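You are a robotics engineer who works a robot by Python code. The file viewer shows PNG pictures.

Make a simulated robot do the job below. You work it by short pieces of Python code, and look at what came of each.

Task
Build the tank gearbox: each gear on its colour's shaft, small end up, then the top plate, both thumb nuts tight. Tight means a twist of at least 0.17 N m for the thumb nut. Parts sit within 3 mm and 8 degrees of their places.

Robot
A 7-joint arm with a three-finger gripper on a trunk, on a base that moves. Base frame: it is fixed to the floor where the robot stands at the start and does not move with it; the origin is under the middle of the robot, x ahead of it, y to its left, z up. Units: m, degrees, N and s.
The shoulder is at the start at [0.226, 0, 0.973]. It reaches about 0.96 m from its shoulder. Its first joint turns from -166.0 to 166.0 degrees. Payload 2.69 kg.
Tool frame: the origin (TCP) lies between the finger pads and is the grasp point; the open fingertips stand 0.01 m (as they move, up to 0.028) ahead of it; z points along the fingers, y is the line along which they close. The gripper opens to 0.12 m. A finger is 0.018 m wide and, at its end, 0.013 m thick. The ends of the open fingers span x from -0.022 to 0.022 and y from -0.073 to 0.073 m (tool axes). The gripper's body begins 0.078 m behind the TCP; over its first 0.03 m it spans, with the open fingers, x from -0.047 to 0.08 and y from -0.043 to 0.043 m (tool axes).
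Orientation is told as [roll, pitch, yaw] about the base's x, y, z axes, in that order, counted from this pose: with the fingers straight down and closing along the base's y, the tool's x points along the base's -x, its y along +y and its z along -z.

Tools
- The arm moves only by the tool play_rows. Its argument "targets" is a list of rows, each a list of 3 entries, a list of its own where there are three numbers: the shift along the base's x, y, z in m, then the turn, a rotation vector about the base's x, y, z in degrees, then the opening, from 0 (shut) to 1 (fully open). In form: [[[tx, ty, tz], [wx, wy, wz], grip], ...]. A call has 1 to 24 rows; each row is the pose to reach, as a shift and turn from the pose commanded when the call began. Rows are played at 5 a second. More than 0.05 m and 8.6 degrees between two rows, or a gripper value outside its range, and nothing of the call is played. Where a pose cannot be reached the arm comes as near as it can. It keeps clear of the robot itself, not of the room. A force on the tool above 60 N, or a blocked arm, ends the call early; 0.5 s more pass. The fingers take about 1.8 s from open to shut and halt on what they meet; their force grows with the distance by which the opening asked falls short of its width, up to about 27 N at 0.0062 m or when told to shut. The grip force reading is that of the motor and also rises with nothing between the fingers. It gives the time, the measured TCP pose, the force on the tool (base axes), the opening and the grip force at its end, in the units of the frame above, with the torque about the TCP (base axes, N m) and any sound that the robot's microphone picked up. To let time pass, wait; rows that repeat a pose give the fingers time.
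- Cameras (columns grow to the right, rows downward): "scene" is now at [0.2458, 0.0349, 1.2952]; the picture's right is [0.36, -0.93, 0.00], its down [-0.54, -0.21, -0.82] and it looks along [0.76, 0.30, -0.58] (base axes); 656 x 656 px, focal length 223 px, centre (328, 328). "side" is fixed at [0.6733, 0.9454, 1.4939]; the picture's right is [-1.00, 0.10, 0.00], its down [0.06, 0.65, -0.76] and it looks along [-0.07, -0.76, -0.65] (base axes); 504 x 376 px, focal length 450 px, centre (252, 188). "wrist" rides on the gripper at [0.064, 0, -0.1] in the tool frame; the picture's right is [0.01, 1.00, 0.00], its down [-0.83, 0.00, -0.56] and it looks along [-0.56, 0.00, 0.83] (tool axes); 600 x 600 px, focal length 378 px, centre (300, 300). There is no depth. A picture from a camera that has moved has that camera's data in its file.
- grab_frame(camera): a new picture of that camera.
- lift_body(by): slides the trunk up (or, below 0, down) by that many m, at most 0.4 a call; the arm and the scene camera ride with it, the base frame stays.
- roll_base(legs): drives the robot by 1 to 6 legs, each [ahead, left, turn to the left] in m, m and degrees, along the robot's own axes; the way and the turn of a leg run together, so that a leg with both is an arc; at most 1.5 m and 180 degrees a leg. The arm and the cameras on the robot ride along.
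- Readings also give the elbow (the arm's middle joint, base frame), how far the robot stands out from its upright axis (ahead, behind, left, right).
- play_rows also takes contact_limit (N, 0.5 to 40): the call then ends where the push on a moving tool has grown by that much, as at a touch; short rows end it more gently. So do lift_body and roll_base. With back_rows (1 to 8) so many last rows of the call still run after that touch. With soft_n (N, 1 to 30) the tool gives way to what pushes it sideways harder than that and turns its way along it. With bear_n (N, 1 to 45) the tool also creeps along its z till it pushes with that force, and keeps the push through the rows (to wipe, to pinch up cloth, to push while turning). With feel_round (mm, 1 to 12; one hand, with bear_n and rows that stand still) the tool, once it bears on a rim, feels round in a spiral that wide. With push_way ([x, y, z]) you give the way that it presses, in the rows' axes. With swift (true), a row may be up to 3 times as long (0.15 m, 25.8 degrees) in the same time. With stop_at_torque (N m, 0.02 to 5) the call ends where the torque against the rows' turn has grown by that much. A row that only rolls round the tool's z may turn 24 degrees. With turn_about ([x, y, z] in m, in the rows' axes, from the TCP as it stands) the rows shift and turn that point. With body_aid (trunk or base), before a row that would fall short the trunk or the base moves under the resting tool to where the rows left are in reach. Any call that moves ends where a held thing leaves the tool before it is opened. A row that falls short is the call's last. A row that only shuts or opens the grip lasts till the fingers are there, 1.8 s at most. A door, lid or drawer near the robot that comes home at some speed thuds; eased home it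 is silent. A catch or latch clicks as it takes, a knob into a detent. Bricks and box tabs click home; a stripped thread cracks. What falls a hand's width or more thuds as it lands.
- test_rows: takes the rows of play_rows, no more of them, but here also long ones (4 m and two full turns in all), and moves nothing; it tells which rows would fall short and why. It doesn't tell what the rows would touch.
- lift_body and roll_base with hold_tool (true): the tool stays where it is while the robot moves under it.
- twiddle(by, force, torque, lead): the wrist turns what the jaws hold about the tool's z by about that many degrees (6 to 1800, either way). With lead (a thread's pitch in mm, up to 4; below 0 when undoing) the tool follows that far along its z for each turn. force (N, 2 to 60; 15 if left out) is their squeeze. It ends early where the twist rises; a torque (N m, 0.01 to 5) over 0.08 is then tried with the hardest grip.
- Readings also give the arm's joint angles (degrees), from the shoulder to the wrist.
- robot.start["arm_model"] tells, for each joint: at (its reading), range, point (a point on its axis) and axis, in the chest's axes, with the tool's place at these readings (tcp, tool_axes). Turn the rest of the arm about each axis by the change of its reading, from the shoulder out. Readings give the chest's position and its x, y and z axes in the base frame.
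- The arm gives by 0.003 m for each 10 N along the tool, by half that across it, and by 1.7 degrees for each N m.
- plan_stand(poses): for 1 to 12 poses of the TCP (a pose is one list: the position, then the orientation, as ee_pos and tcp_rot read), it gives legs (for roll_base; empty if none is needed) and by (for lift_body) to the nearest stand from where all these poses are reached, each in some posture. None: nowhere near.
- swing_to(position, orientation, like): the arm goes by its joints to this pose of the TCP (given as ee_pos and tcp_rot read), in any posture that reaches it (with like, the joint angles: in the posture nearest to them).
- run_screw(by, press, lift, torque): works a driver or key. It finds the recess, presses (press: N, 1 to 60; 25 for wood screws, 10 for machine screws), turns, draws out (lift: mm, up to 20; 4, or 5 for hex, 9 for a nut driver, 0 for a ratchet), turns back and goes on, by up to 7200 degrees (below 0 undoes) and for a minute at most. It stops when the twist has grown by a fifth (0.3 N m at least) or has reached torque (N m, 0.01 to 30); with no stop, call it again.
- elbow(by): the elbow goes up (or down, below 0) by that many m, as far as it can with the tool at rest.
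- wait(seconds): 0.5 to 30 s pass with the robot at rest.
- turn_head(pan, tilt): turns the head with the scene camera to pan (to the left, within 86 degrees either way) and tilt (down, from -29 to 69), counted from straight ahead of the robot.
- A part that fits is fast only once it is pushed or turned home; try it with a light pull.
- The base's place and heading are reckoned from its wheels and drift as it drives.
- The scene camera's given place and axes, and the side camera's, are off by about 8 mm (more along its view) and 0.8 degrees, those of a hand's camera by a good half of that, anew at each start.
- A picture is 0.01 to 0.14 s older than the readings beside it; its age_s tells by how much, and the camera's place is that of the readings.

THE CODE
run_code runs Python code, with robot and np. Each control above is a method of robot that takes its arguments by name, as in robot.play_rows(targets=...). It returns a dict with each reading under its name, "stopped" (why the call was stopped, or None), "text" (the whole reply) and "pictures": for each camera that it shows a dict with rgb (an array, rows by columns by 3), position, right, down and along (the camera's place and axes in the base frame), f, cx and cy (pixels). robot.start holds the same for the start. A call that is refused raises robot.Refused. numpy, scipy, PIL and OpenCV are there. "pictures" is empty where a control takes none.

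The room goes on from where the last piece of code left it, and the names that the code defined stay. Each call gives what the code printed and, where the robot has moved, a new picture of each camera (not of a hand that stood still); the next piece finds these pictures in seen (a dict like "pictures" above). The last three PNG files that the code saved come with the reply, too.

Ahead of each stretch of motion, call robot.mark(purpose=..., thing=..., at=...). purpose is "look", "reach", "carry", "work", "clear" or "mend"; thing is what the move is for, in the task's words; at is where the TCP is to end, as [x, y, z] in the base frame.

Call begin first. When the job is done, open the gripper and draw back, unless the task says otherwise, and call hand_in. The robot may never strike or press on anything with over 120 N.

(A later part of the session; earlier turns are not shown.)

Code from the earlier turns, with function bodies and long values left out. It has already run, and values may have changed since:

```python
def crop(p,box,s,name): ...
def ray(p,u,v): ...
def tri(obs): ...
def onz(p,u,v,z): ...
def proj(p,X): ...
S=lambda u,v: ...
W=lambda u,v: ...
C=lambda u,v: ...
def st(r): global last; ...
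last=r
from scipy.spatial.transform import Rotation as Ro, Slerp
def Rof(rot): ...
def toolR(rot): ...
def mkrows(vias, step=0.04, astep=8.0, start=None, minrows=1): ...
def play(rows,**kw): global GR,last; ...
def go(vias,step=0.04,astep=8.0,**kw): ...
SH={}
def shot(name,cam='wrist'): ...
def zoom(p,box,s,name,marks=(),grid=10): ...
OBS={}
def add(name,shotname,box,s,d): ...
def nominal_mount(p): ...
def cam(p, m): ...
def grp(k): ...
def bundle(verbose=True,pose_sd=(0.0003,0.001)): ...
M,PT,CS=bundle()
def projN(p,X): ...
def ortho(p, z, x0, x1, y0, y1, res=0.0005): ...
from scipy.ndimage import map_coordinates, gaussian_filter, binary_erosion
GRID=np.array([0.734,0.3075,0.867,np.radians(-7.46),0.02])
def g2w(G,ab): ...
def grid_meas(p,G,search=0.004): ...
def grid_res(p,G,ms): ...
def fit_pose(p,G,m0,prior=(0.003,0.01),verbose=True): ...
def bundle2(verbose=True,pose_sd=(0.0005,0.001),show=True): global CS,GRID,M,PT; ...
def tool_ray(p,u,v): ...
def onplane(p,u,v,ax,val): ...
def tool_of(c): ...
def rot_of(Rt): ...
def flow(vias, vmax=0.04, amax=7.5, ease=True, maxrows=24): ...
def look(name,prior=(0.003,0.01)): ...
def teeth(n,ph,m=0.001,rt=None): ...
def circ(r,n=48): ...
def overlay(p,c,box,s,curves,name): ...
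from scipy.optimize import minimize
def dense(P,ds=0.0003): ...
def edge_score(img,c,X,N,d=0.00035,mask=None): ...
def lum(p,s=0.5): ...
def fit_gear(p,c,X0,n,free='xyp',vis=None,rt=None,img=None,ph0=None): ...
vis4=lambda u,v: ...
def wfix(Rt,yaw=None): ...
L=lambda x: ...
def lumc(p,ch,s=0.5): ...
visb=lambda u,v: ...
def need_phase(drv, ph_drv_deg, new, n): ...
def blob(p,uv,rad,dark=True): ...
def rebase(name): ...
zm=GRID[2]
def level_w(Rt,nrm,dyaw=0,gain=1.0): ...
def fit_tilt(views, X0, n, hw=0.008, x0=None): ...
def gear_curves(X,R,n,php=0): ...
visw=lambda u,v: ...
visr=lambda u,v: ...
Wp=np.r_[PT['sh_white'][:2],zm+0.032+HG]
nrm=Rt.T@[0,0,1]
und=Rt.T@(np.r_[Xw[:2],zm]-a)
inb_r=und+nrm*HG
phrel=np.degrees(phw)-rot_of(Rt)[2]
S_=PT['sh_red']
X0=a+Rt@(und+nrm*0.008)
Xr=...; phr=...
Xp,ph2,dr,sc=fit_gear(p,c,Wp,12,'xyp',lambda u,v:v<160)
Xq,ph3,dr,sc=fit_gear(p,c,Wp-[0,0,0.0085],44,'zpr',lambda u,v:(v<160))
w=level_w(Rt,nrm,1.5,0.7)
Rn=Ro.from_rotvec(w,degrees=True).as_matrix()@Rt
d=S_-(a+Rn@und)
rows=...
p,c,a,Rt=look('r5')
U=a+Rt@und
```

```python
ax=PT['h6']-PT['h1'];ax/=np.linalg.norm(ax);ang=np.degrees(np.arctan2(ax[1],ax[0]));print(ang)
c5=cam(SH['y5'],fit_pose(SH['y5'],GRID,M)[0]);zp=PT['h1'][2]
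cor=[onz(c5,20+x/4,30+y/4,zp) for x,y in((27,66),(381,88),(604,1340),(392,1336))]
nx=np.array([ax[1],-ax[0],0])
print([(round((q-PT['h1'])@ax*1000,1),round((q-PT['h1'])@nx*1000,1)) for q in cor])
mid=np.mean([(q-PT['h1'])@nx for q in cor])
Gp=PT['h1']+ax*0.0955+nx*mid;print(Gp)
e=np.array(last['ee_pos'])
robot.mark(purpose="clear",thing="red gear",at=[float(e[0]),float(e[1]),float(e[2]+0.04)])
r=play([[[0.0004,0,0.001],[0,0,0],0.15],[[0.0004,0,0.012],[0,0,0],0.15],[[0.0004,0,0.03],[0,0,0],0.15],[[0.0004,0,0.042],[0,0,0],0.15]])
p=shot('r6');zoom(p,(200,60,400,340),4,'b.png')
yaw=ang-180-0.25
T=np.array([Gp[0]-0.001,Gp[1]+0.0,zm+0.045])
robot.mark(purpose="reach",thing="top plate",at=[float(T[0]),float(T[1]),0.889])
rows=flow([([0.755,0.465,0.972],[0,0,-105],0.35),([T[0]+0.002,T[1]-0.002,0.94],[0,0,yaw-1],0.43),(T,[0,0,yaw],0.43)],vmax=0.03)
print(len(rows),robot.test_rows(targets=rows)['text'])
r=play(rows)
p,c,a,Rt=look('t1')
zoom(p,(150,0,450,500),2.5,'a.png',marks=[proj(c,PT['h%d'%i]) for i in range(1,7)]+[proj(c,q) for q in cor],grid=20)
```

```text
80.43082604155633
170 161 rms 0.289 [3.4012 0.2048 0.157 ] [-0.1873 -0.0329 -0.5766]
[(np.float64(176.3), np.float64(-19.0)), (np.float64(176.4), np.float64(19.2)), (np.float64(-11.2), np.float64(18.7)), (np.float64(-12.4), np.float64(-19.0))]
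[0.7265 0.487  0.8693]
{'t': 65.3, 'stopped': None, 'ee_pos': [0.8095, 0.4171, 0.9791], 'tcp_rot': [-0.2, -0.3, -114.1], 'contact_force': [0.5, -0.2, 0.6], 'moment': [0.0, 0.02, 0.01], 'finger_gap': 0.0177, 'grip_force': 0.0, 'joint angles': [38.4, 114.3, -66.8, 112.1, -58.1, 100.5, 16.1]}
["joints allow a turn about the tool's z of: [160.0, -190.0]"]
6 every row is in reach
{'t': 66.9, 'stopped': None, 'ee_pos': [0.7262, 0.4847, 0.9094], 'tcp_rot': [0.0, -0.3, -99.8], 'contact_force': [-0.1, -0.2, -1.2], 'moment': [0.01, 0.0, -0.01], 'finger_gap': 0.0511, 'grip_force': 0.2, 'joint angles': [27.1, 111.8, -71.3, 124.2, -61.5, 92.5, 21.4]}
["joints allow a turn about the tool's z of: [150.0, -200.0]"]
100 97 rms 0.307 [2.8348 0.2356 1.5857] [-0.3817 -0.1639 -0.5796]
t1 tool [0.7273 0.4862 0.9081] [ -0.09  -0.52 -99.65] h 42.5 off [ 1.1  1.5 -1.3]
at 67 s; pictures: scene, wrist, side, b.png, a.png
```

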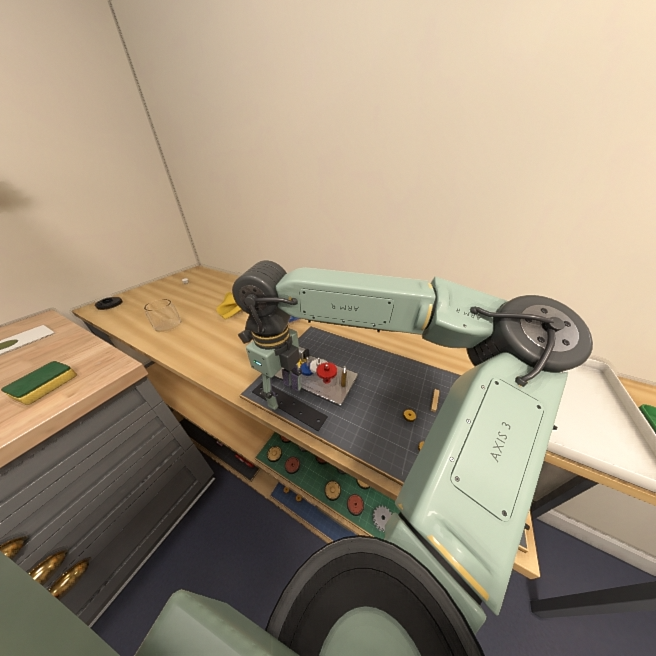

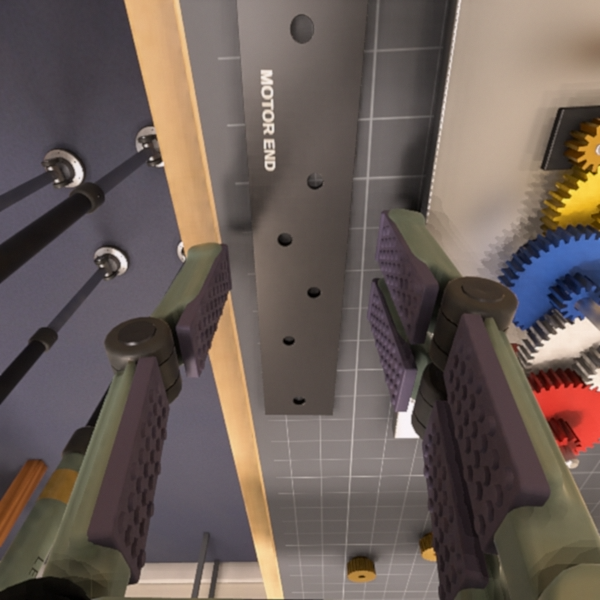

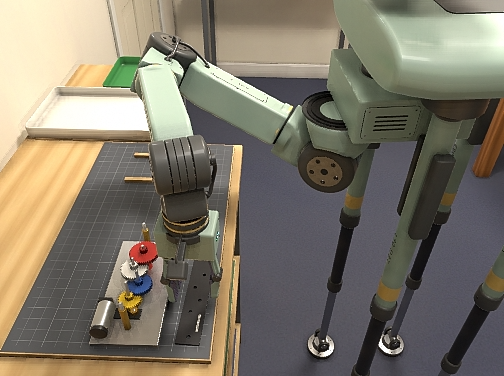

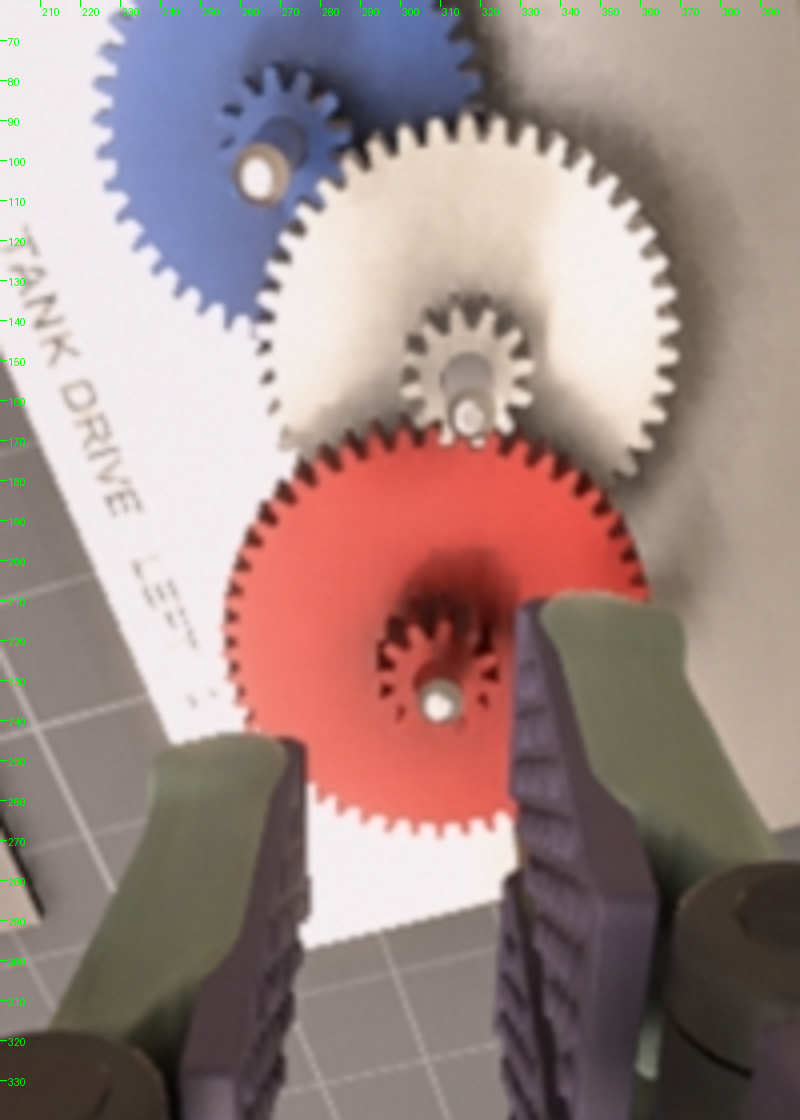

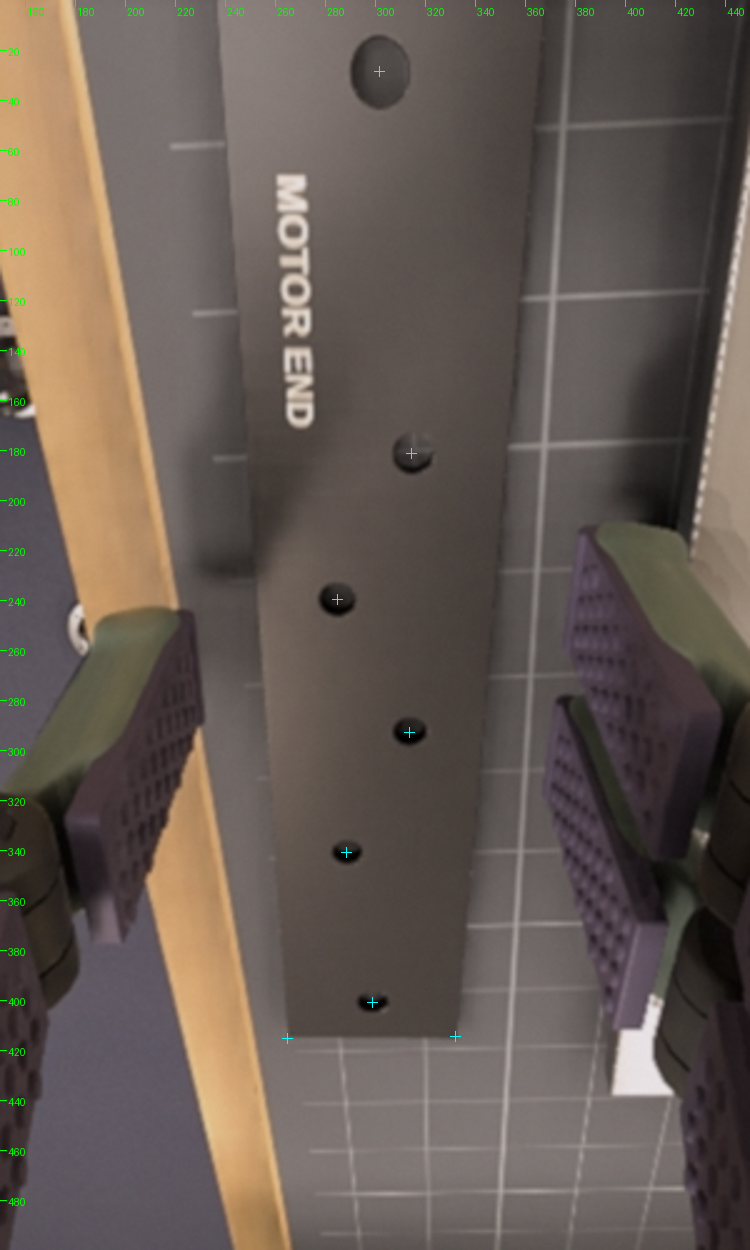

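```python
w,Rn=wfix(Rt,ang-180);w=w*0.75
d=Gp-a;print(d,w)
rows=[[L([d[0],d[1],-z]),L(w),g] for z,g in((0.005,0.41),(0.010,0.39),(0.014,0.37),(0.017,0.37),(0.0185,0.37),(0.020,0.37),(0.0215,0.37),(0.023,0.37),(0.0245,0.37))]
r=play(rows,contact_limit=3)
p,c,a,Rt=look('t2')
print('lateral',(Gp-a)@nx*1000,(Gp-a)@ax*1000)
zoom(p,(170,150,430,350),4,'a.png',grid=20)
```

```text
[-0.0008  0.0008 -0.0388] [ 0.3766 -0.1334  0.0638]
{'t': 69.2, 'stopped': "stopped in row 9: the force on the tool changed by as much as was asked; the commanded pose now lies on the row's line, as far along as the tool got", 'ee_pos': [0.7267, 0.4861, 0.8882], 'tcp_rot': [0.1, 0.2, -99.8], 'contact_force': [-0.5, -0.5, -1.1], 'moment': [0.01, 0.01, -0.01], 'finger_gap': 0.0439, 'grip_force': 0.0, 'joint angles': [27.2, 110.6, -73.7, 126.1, -64.2, 90.2, 22.2]}
["joints allow a turn about the tool's z of: [150.0, -200.0]", "stopped in row 9: the force on the tool changed by as much as was asked; the commanded pose now lies on the row's line, as far along as the tool got"]
76 74 rms 0.324 [2.6606 0.4222 0.4745] [-0.2426 -0.1101 -0.4064]
t2 tool [0.7277 0.4872 0.8872] [  0.11   0.15 -99.74] h 21.6 off [ 1.   1.1 -1. ]
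lateral -1.191928011133615 -0.34542935911951483
at 69 s; pictures: scene, wrist, side, a.png
```

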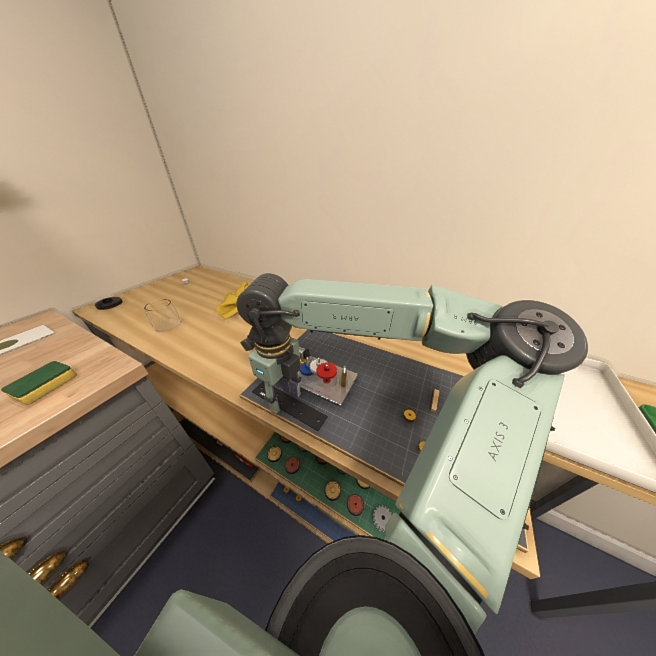

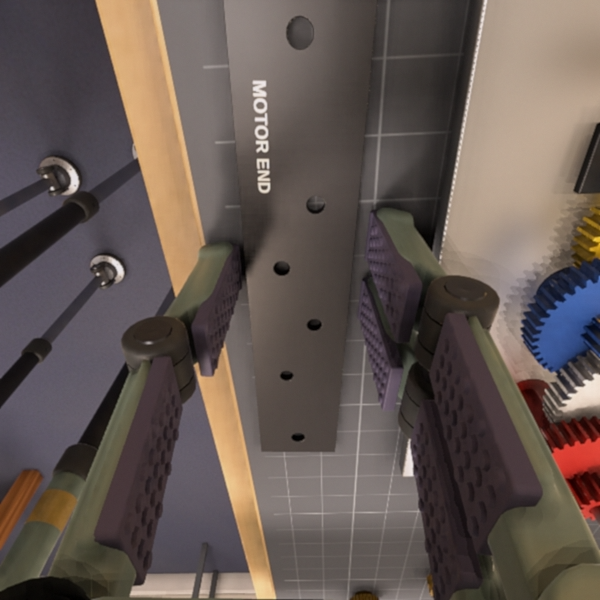

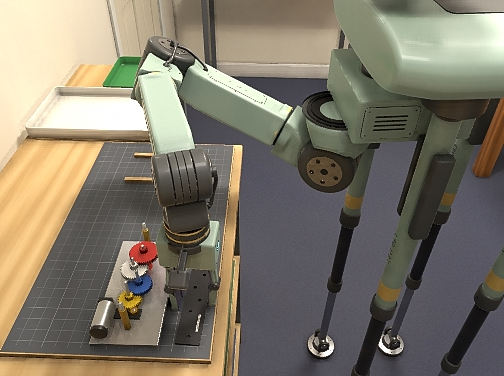

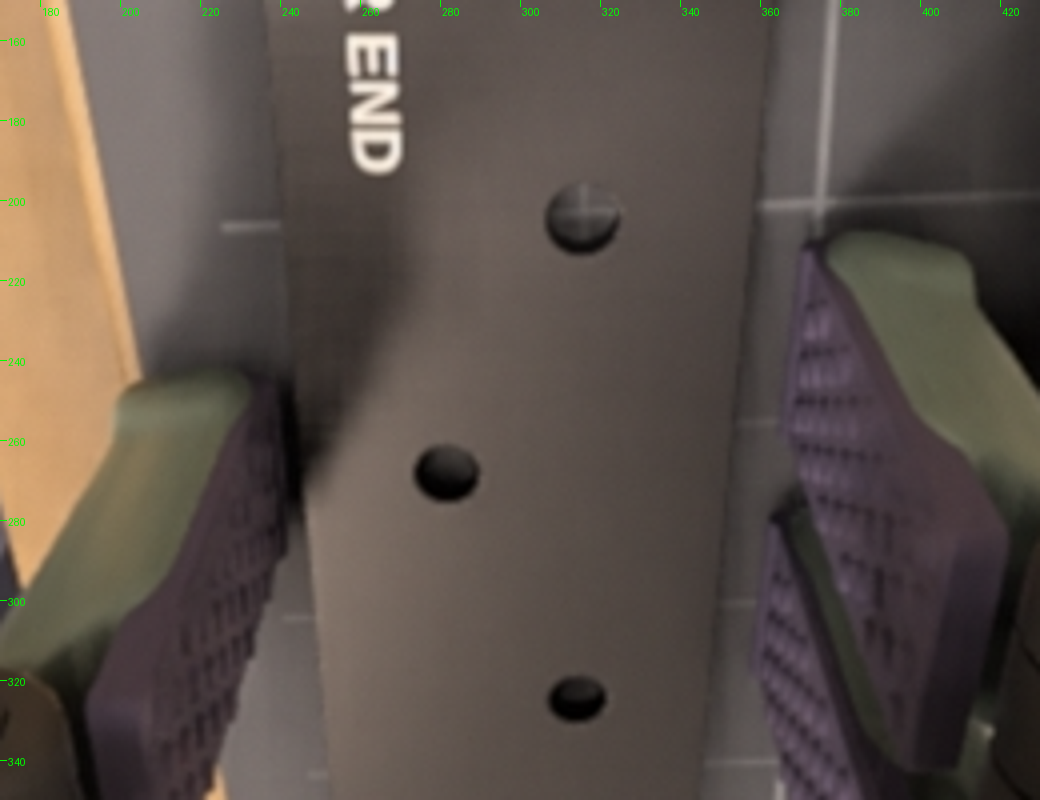

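```python
d=L(-0.0011*nx+[0,0,0.0004])
r=play([[d,[0,0,0],0.335],[d,[0,0,0],0.0]])
p,c,a,Rt=look('t3')
zoom(p,(170,0,430,470),2.6,'a.png',marks=[proj(c,PT['h%d'%i]) for i in range(1,7)]+[proj(c,q) for q in cor],grid=20)
```

```text
{'t': 70.0, 'stopped': None, 'ee_pos': [0.7259, 0.4857, 0.889], 'tcp_rot': [0.1, 0.2, -99.8], 'contact_force': [-0.2, -0.7, 0.7], 'moment': [-0.03, 0.05, 0.0], 'finger_gap': 0.0379, 'grip_force': 27.0, 'joint angles': [27.1, 110.6, -73.5, 126.1, -64.0, 90.2, 22.3]}
["joints allow a turn about the tool's z of: [150.0, -200.0]"]
67 66 rms 0.343 [2.8061 0.2269 1.9581] [-0.208  -0.1423 -0.4983]
t3 tool [0.726  0.4876 0.8881] [  0.06   0.2  -99.71] h 22.5 off [ 0.1  1.9 -0.9]
at 70 s; pictures: scene, wrist, side, a.png
```

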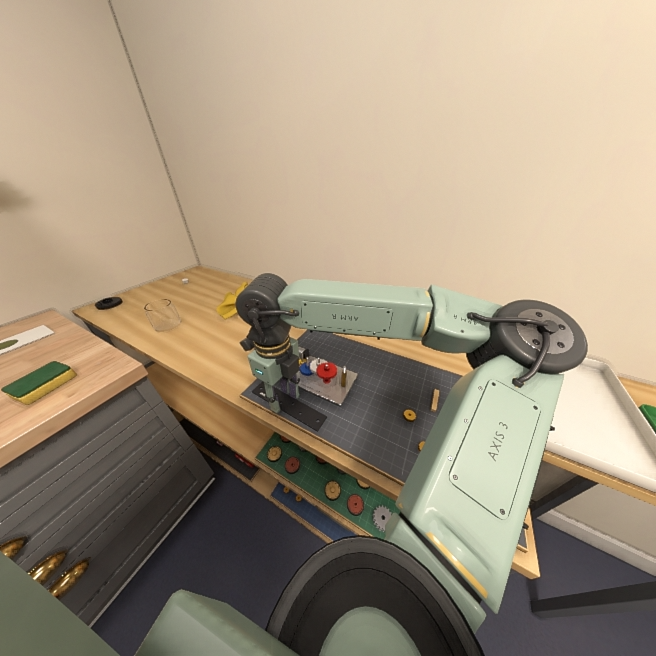

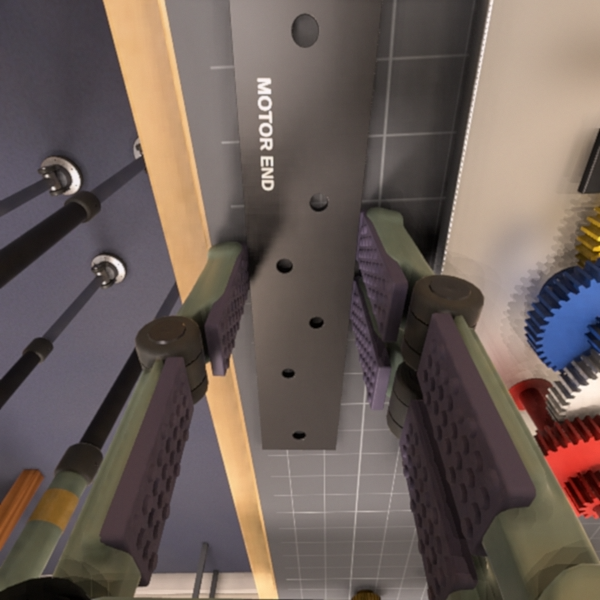

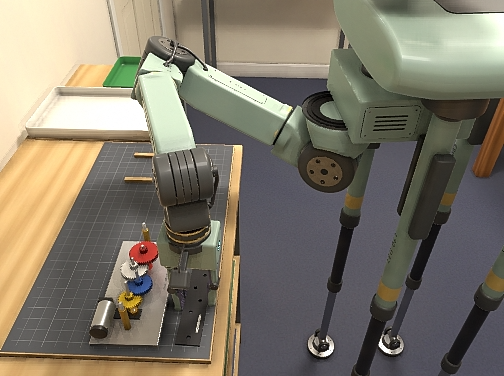

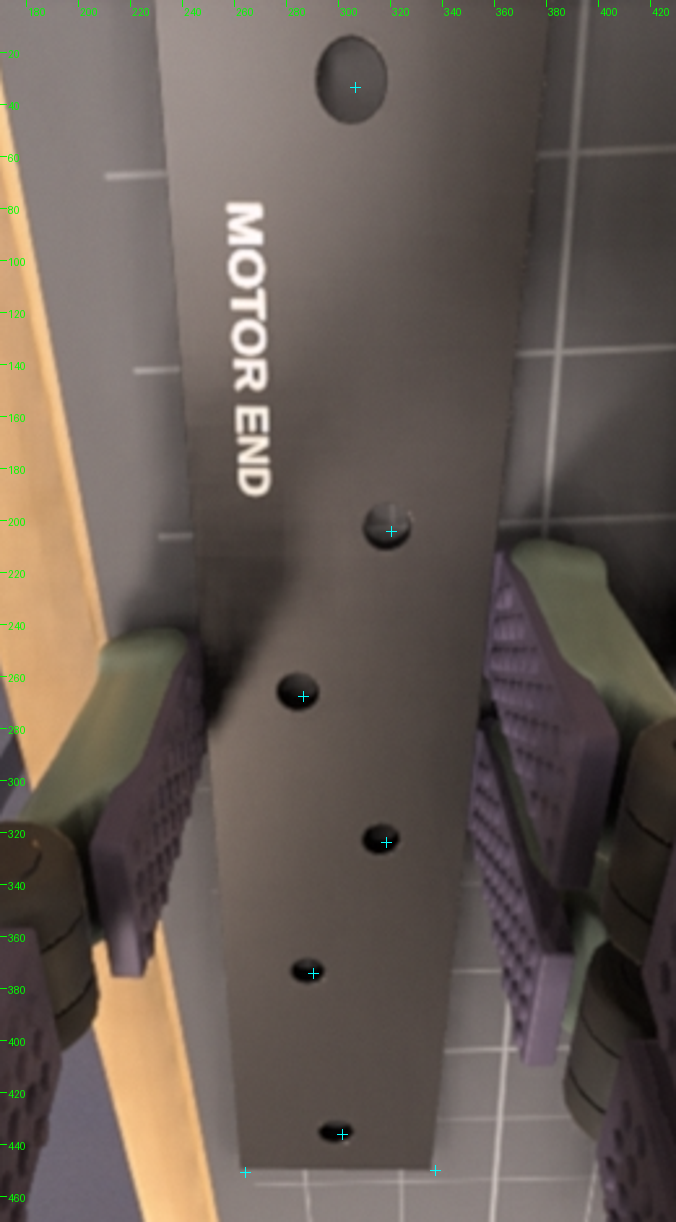

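```python
pins=['studR','sh_red','sh_white','sh_blue','sh_yel','studL']
H=np.array([PT['h%d'%i] for i in range(1,7)]);Q=np.array([PT[k] for k in pins])
def rigid2(A,B):
    a0,b0=A[:,:2].mean(0),B[:,:2].mean(0);A_,B_=A[:,:2]-a0,B[:,:2]-b0
    th=np.arctan2((A_[:,0]*B_[:,1]-A_[:,1]*B_[:,0]).sum(),(A_*B_).sum());R=np.array([[np.cos(th),-np.sin(th)],[np.sin(th),np.cos(th)]])
    return th,R,a0,b0,(A_@R.T-B_)
th,R2d,a0,b0,res=rigid2(H,Q);print(np.degrees(th),res*1000)
T=np.r_[R2d@(a[:2]-a0)+b0,PT['studL'][2]+0.009+0.0225]-np.array([0.0012,0.0015,-0.0008])
rt=[0.05,0.15,last['tcp_rot'][2]+np.degrees(th)]
robot.mark(purpose="carry",thing="top plate",at=[float(T[0]),float(T[1]),0.947])
e=np.array(last['ee_pos'])
rows=flow([(e+[0.001,0,0.025],last['tcp_rot'],0),(e+[0.03,-0.005,0.083],[0.05,0.15,rt[2]-2],0),(T+[-0.012,0.002,0.005],rt,0),(T,rt,0)],vmax=0.02)
print(len(rows),robot.test_rows(targets=rows)['text'])
r=play(rows)
p,c,a,Rt=look('t4')
zoom(p,(170,0,430,470),2.6,'a.png',marks=[proj(c,q) for q in Q],grid=20)
```

```text
3.268967651499309 [[ 0.037   0.0201]
 [-0.0354 -0.0089]
 [ 0.0043  0.0649]
 [ 0.0575 -0.0395]
 [-0.1347 -0.0376]
 [ 0.0713  0.001 ]]
10 every row is in reach
{'t': 72.5, 'stopped': None, 'ee_pos': [0.8217, 0.4657, 0.9721], 'tcp_rot': [0.1, 0.1, -96.6], 'contact_force': [-0.1, 0.7, -0.4], 'moment': [0.02, 0.01, 0.0], 'finger_gap': 0.0379, 'grip_force': 27.0, 'joint angles': [28.6, 111.8, -68.9, 106.9, -62.4, 102.1, 2.4]}
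["joints allow a turn about the tool's z of: [170.0, -180.0]"]
227 217 rms 0.302 [ 3.4802 -0.6417 -0.5081] [-0.1414  0.002  -0.6052]
t4 tool [0.8224 0.4672 0.9725] [ -0.02   0.19 -96.39] h 106.9 off [0.7 1.5 0.4]
at 72 s; pictures: scene, wrist, side, a.png
```

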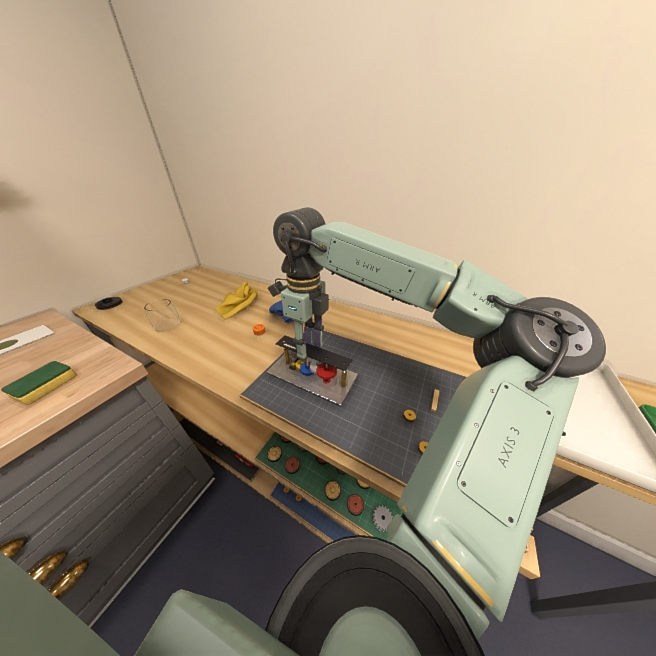

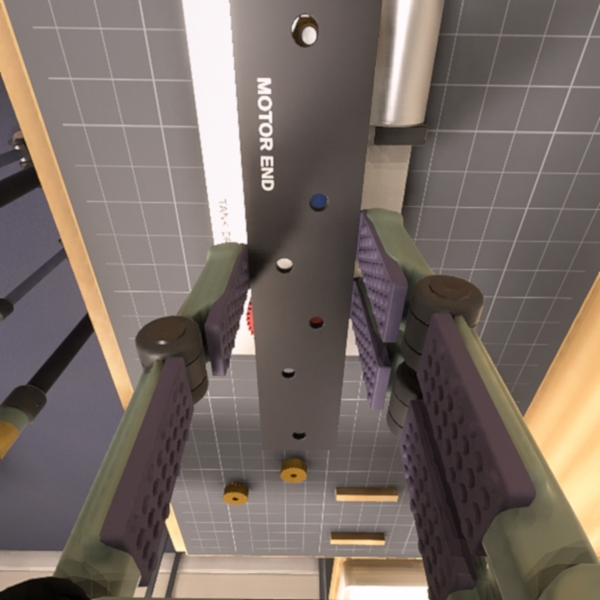

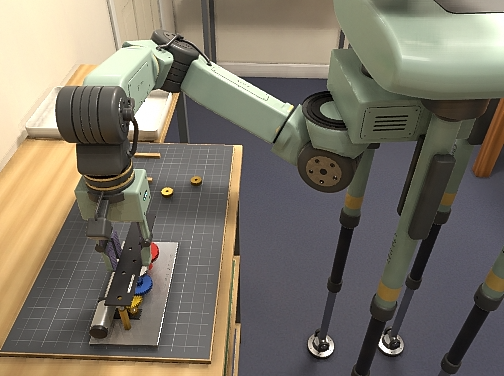

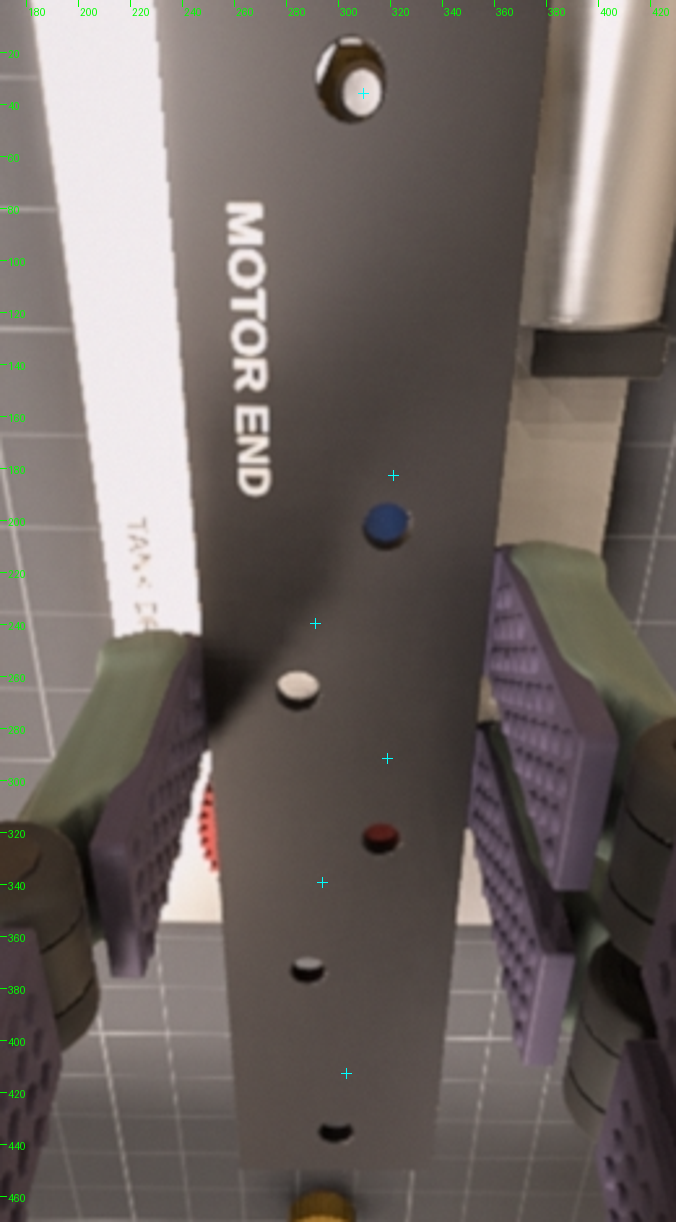

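```python
def fit_circle(p,c,X0,r,sign=-1,free_r=True):
    img=lum(p);P,N=dense(circ(1.0,40),ds=1)
    def f(v):
        X=P*(r+v[2]*0.001)+X0+[v[0]*.001,v[1]*.001,0];u1=projN(c,X-N*0.0003);u2=projN(c,X+N*0.0003)
        g=map_coordinates(img,[u1[:,1]-.5,u1[:,0]-.5],order=1)-map_coordinates(img,[u2[:,1]-.5,u2[:,0]-.5],order=1)
        return -np.sqrt(abs(g)+1e-3).sum()
    best=min((minimize(f,v0,method='Nelder-Mead',options=dict(initial_simplex=np.vstack([v0,v0+0.3*np.eye(3)]))) for v0 in np.array([[0,0,0],[-.5,.5,0],[.5,.5,0],[-.5,-.5,0]])),key=lambda s:s.fun)
    v=best.x;return X0+[v[0]*.001,v[1]*.001,0],r+v[2]*.001
c3=cam(SH['t3'],fit_pose(SH['t3'],GRID,M)[0]);a3,R3=tool_of(c3)
H3=[]
for i,rr in enumerate((.0036,.003,.003,.003,.003,.0036)):
    X,r_=fit_circle(SH['t3'],c3,H[i]+[-0.0005,0.0006,0],rr);H3.append(X);print(i,(X-H[i])*1000,r_*2000)
H3=np.array(H3)
th3,R_,a0,b0,res=rigid2(H,H3);print(np.degrees(th3),res*1000)
Hf=np.c_[(H[:,:2]-a0)@R_.T+b0,H[:,2]]
Hin=(Hf-a3)@R3; nrm=R3.T@[0,0,1]
def plate_err(a,Rt):
    Hn=a+Hin@Rt.T
    print('hole-pin mm',((Hn-Q)[[0,5],:2]*1000).round(2).tolist(),'underside over mat',((Hn[[0,5],2]-0.0037-zm)*1000).round(1),'tilt',np.degrees(Rt@nrm)[:2].round(2))
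    return Hn
Hn=plate_err(a,Rt)
overlay(p,c,(255,5,355,465),3,[(circ(rr)+h,(255,0,0)) for h,rr in zip(Hn,(.0036,.003,.003,.003,.003,.0036))]+[(circ(0.0024)+Q[5],(0,255,255))],'a.png')
overlay(p,c,(280,5,330,55),14,[(circ(.0036)+Hn[5],(255,0,0)),(circ(0.0024)+Q[5],(0,255,255))],'b.png')
```

```text
67 66 rms 0.343 [2.8061 0.2269 1.9581] [-0.208  -0.1423 -0.4983]
0 [-1.0542  0.8291  0.    ] 5.711947625879411
1 [-0.8441  0.9871  0.    ] 5.160516683455906
2 [-0.7286  0.7771  0.    ] 5.364114751030067
3 [-0.6     0.8593  0.    ] 5.60996789173846
4 [-0.4291  0.6993  0.    ] 5.963823310615964
5 [-0.274   0.5958  0.    ] 7.215370885899424
-0.29540742816377424 [[-0.0177  0.0337]
 [-0.0068 -0.1355]
 [ 0.0093 -0.007 ]
 [ 0.0195 -0.0487]
 [-0.042   0.0336]
 [ 0.0376  0.1239]]
hole-pin mm [[-2.05, 1.13], [-1.29, 1.03]] underside over mat [84.4 84.3] tilt [ 0.08 -0.  ]
at 72 s; pictures: a.png, b.png
```

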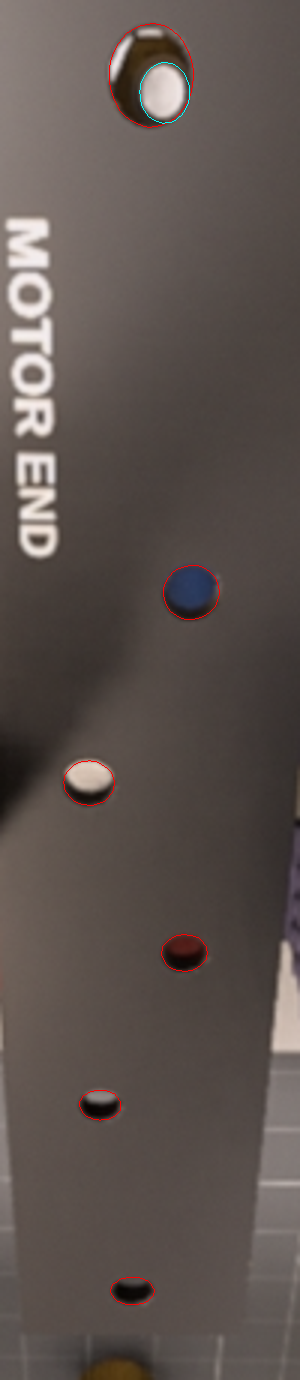

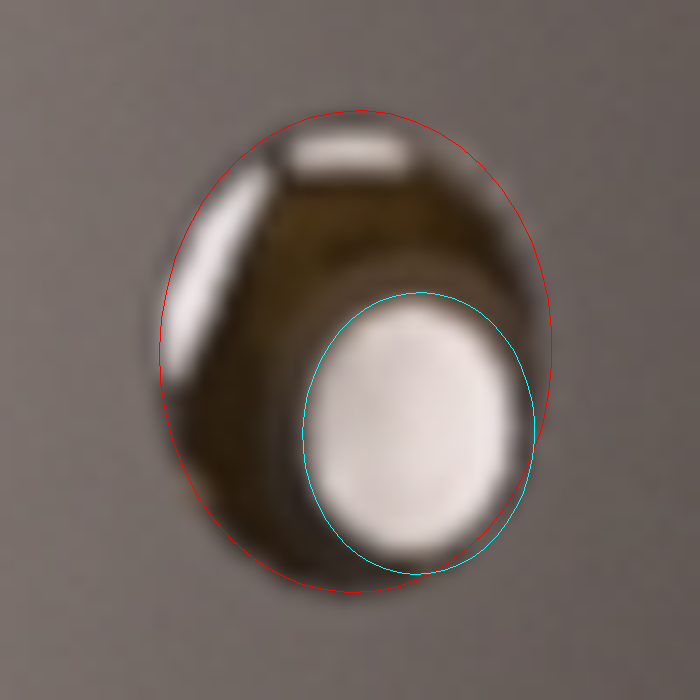

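```python
def plate_corr(a,Rt,bias=np.array([-0.00015,0.0001])):
    Hn=a+Hin@Rt.T;th,R_,a0,b0,res=rigid2(Hn,Q);d=R_@(a[:2]-a0)+b0-a[:2]+bias
    return d,np.degrees(th)
d,dy=plate_corr(a,Rt);print(d,dy)
rows=[[L([d[0],d[1],-z]),[0,0,float(dy)],0.0] for z in(0.003,0.006,0.008,0.009)]
r=play(rows,contact_limit=3)
p,c,a,Rt=look('t5');Hn=plate_err(a,Rt)
overlay(p,c,(280,5,330,55),12,[(circ(.0036)+Hn[5],(255,0,0)),(circ(0.0024)+Q[5],(0,255,255))],'b.png')
```

```text
[ 0.0015 -0.001 ] 0.25195104373885174
{'t': 73.7, 'stopped': None, 'ee_pos': [0.8229, 0.464, 0.9634], 'tcp_rot': [0.0, 0.1, -96.1], 'contact_force': [-0.9, -0.2, -1.1], 'moment': [0.01, 0.01, 0.02], 'finger_gap': 0.0379, 'grip_force': 27.1, 'joint angles': [28.9, 111.0, -69.6, 107.8, -63.3, 101.4, 1.9]}
["joints allow a turn about the tool's z of: [170.0, -180.0]"]
232 220 rms 0.283 [ 3.4012  0.6389 -0.373 ] [-0.1331 -0.0138 -0.4991]
t5 tool [0.8239 0.466  0.9627] [ -0.02   0.2  -95.91] h 97.2 off [ 1.   2.  -0.7]
hole-pin mm [[0.26, -0.11], [-0.39, -0.06]] underside over mat [74.6 74.6] tilt [ 0.08 -0.01]
at 74 s; pictures: scene, wrist, side, b.png
```

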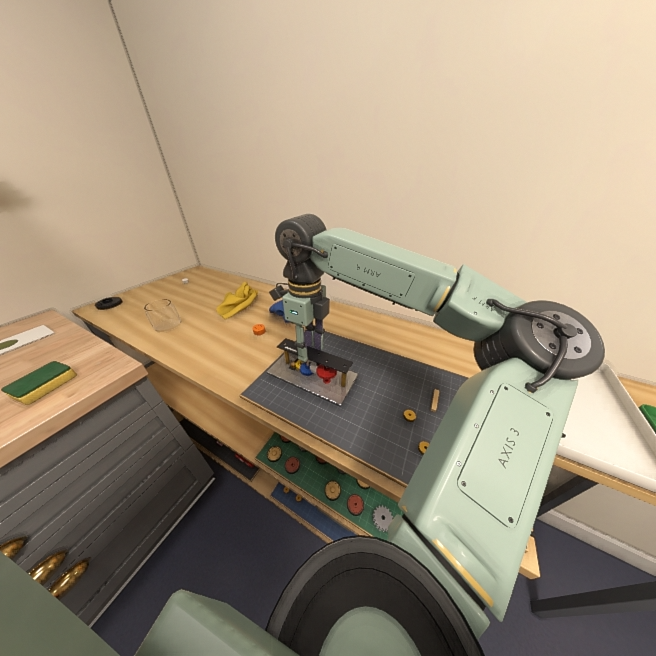

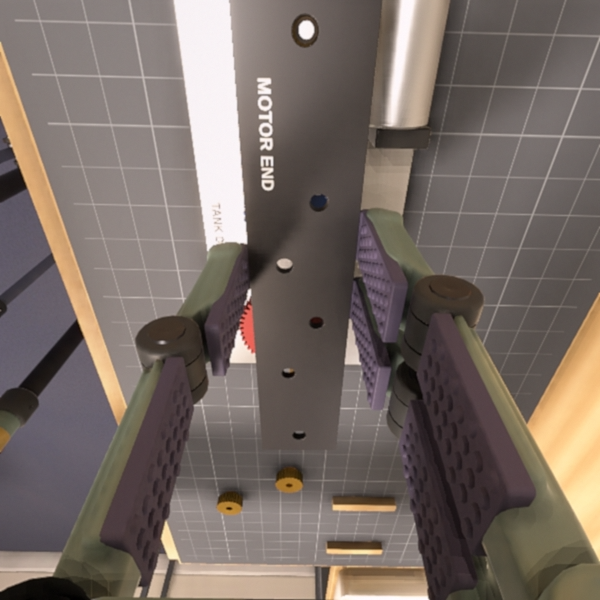

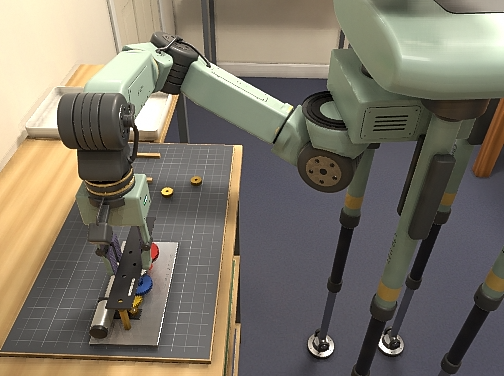

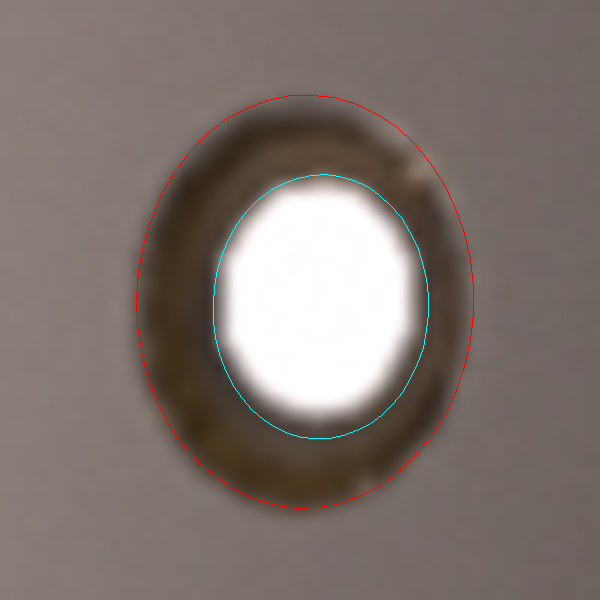

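```python
rows=[[[0,0.0001,-z],[0,0,-0.15],0.0] for z in(0.001,0.0025,0.004,0.006,0.008,0.0095,0.011,0.0125,0.014,0.0155,0.017,0.018,0.019)]
r=play(rows,contact_limit=3.5)
p,c,a,Rt=look('t6');Hn=plate_err(a,Rt)
overlay(p,c,(235,5,375,465),3,[(circ(rr)+h,(255,0,0)) for h,rr in zip(Hn,(.0036,.003,.003,.003,.003,.0036))],'a.png')
zoom(seen['side'],(80,200,200,350),7,'b.png')
```

```text
{'t': 76.5, 'stopped': "stopped in row 12: the force on the tool changed by as much as was asked; the commanded pose now lies on the row's line, as far along as the tool got", 'ee_pos': [0.8227, 0.4651, 0.9493], 'tcp_rot': [0.0, 0.2, -96.1], 'contact_force': [0.1, 0.6, 1.4], 'moment': [-0.02, -0.01, -0.01], 'finger_gap': 0.0379, 'grip_force': 26.9, 'joint angles': [29.1, 110.0, -70.8, 109.2, -64.5, 100.1, 2.3]}
["joints allow a turn about the tool's z of: [170.0, -180.0]", "stopped in row 12: the force on the tool changed by as much as was asked; the commanded pose now lies on the row's line, as far along as the tool got"]
234 223 rms 0.301 [ 3.3514 -0.424  -0.8842] [-0.1699  0.0032 -0.5222]
t6 tool [0.8241 0.466  0.9479] [  0.     0.26 -95.9 ] h 82.3 off [ 1.4  0.9 -1.4]
hole-pin mm [[0.47, -0.04], [-0.18, 0.02]] underside over mat [59.7 59.8] tilt [ 0.05 -0.06]
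at 77 s; pictures: scene, wrist, side, a.png, b.png
```

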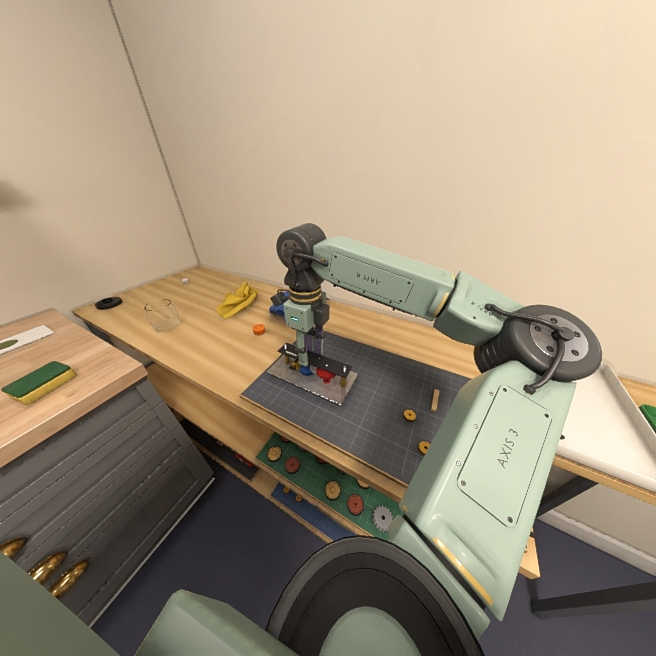

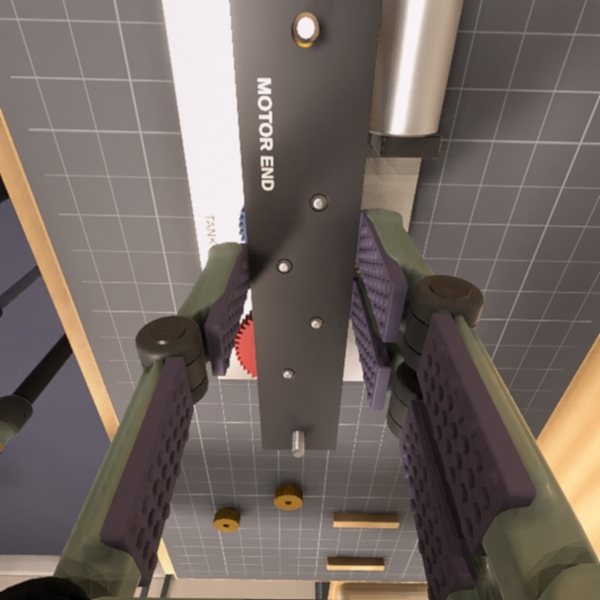

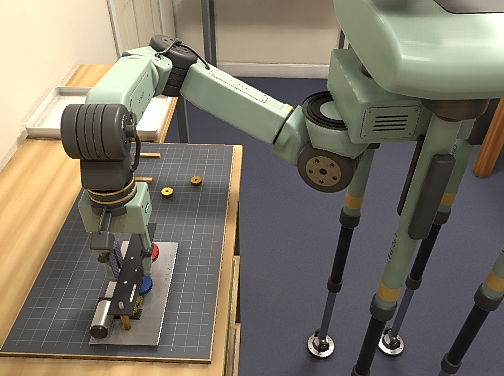

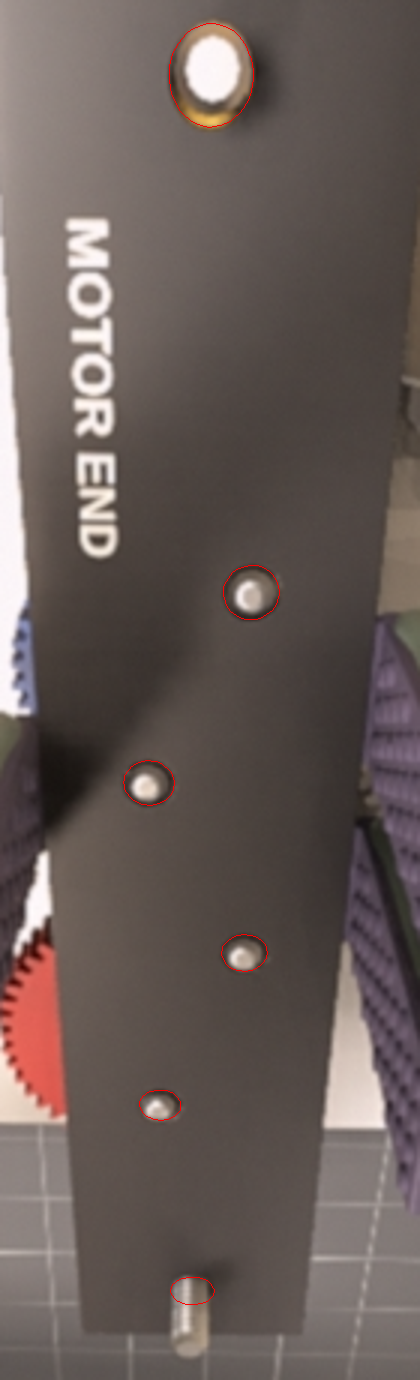

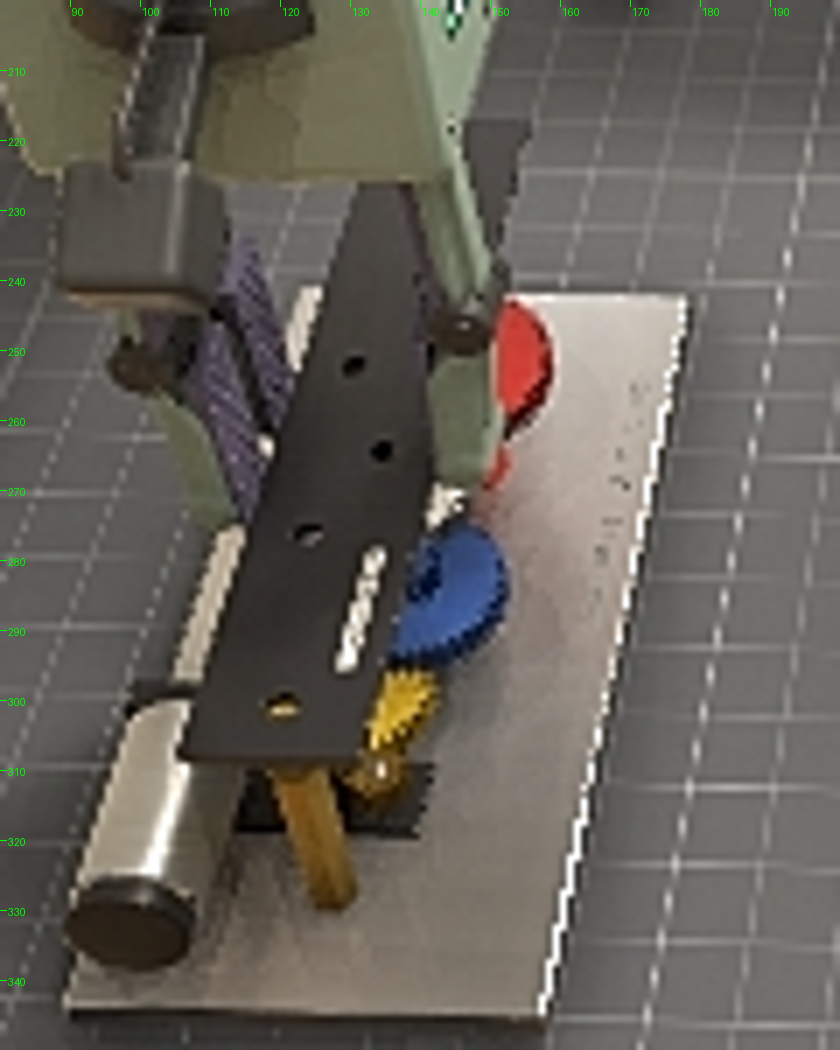

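```python
cb2=CS['b2'];OBS['nA']['b2']=(53.3,314.3);OBS['nA']['y3']=(180.6,152.8)
obs=[(CS[s],*uv) for s,uv in OBS['nA'].items()];NA,_=tri(obs);print(NA,(NA[2]-zm)*1000,_)
NB=PT['nB'].copy();print(NB,(NB[2]-zm)*1000)
overlay(SH['b2'],cb2,(10,260,110,350),9,[(circ(0.012)+NA,(255,0,0)),(circ(0.012)+NA-[0,0,0.009],(0,255,255)),(circ(0.012)+np.r_[NA[:2],zm],(0,0,255)),(circ(0.003)+NA,(0,255,0))],'a.png')
zoom(SH['t1'],(335,525,445,600),9,'b.png')
zoom(SH['t6'],(200,470,320,545),9,'c.png')
```

```text
[0.7291 0.182  0.8786] 12.999383871888037 [0.2, 0.1, 0.1, 0.3, 0.1]
[0.7893 0.216  0.8795] 13.96753799476047
at 77 s; pictures: a.png, b.png, c.png
```

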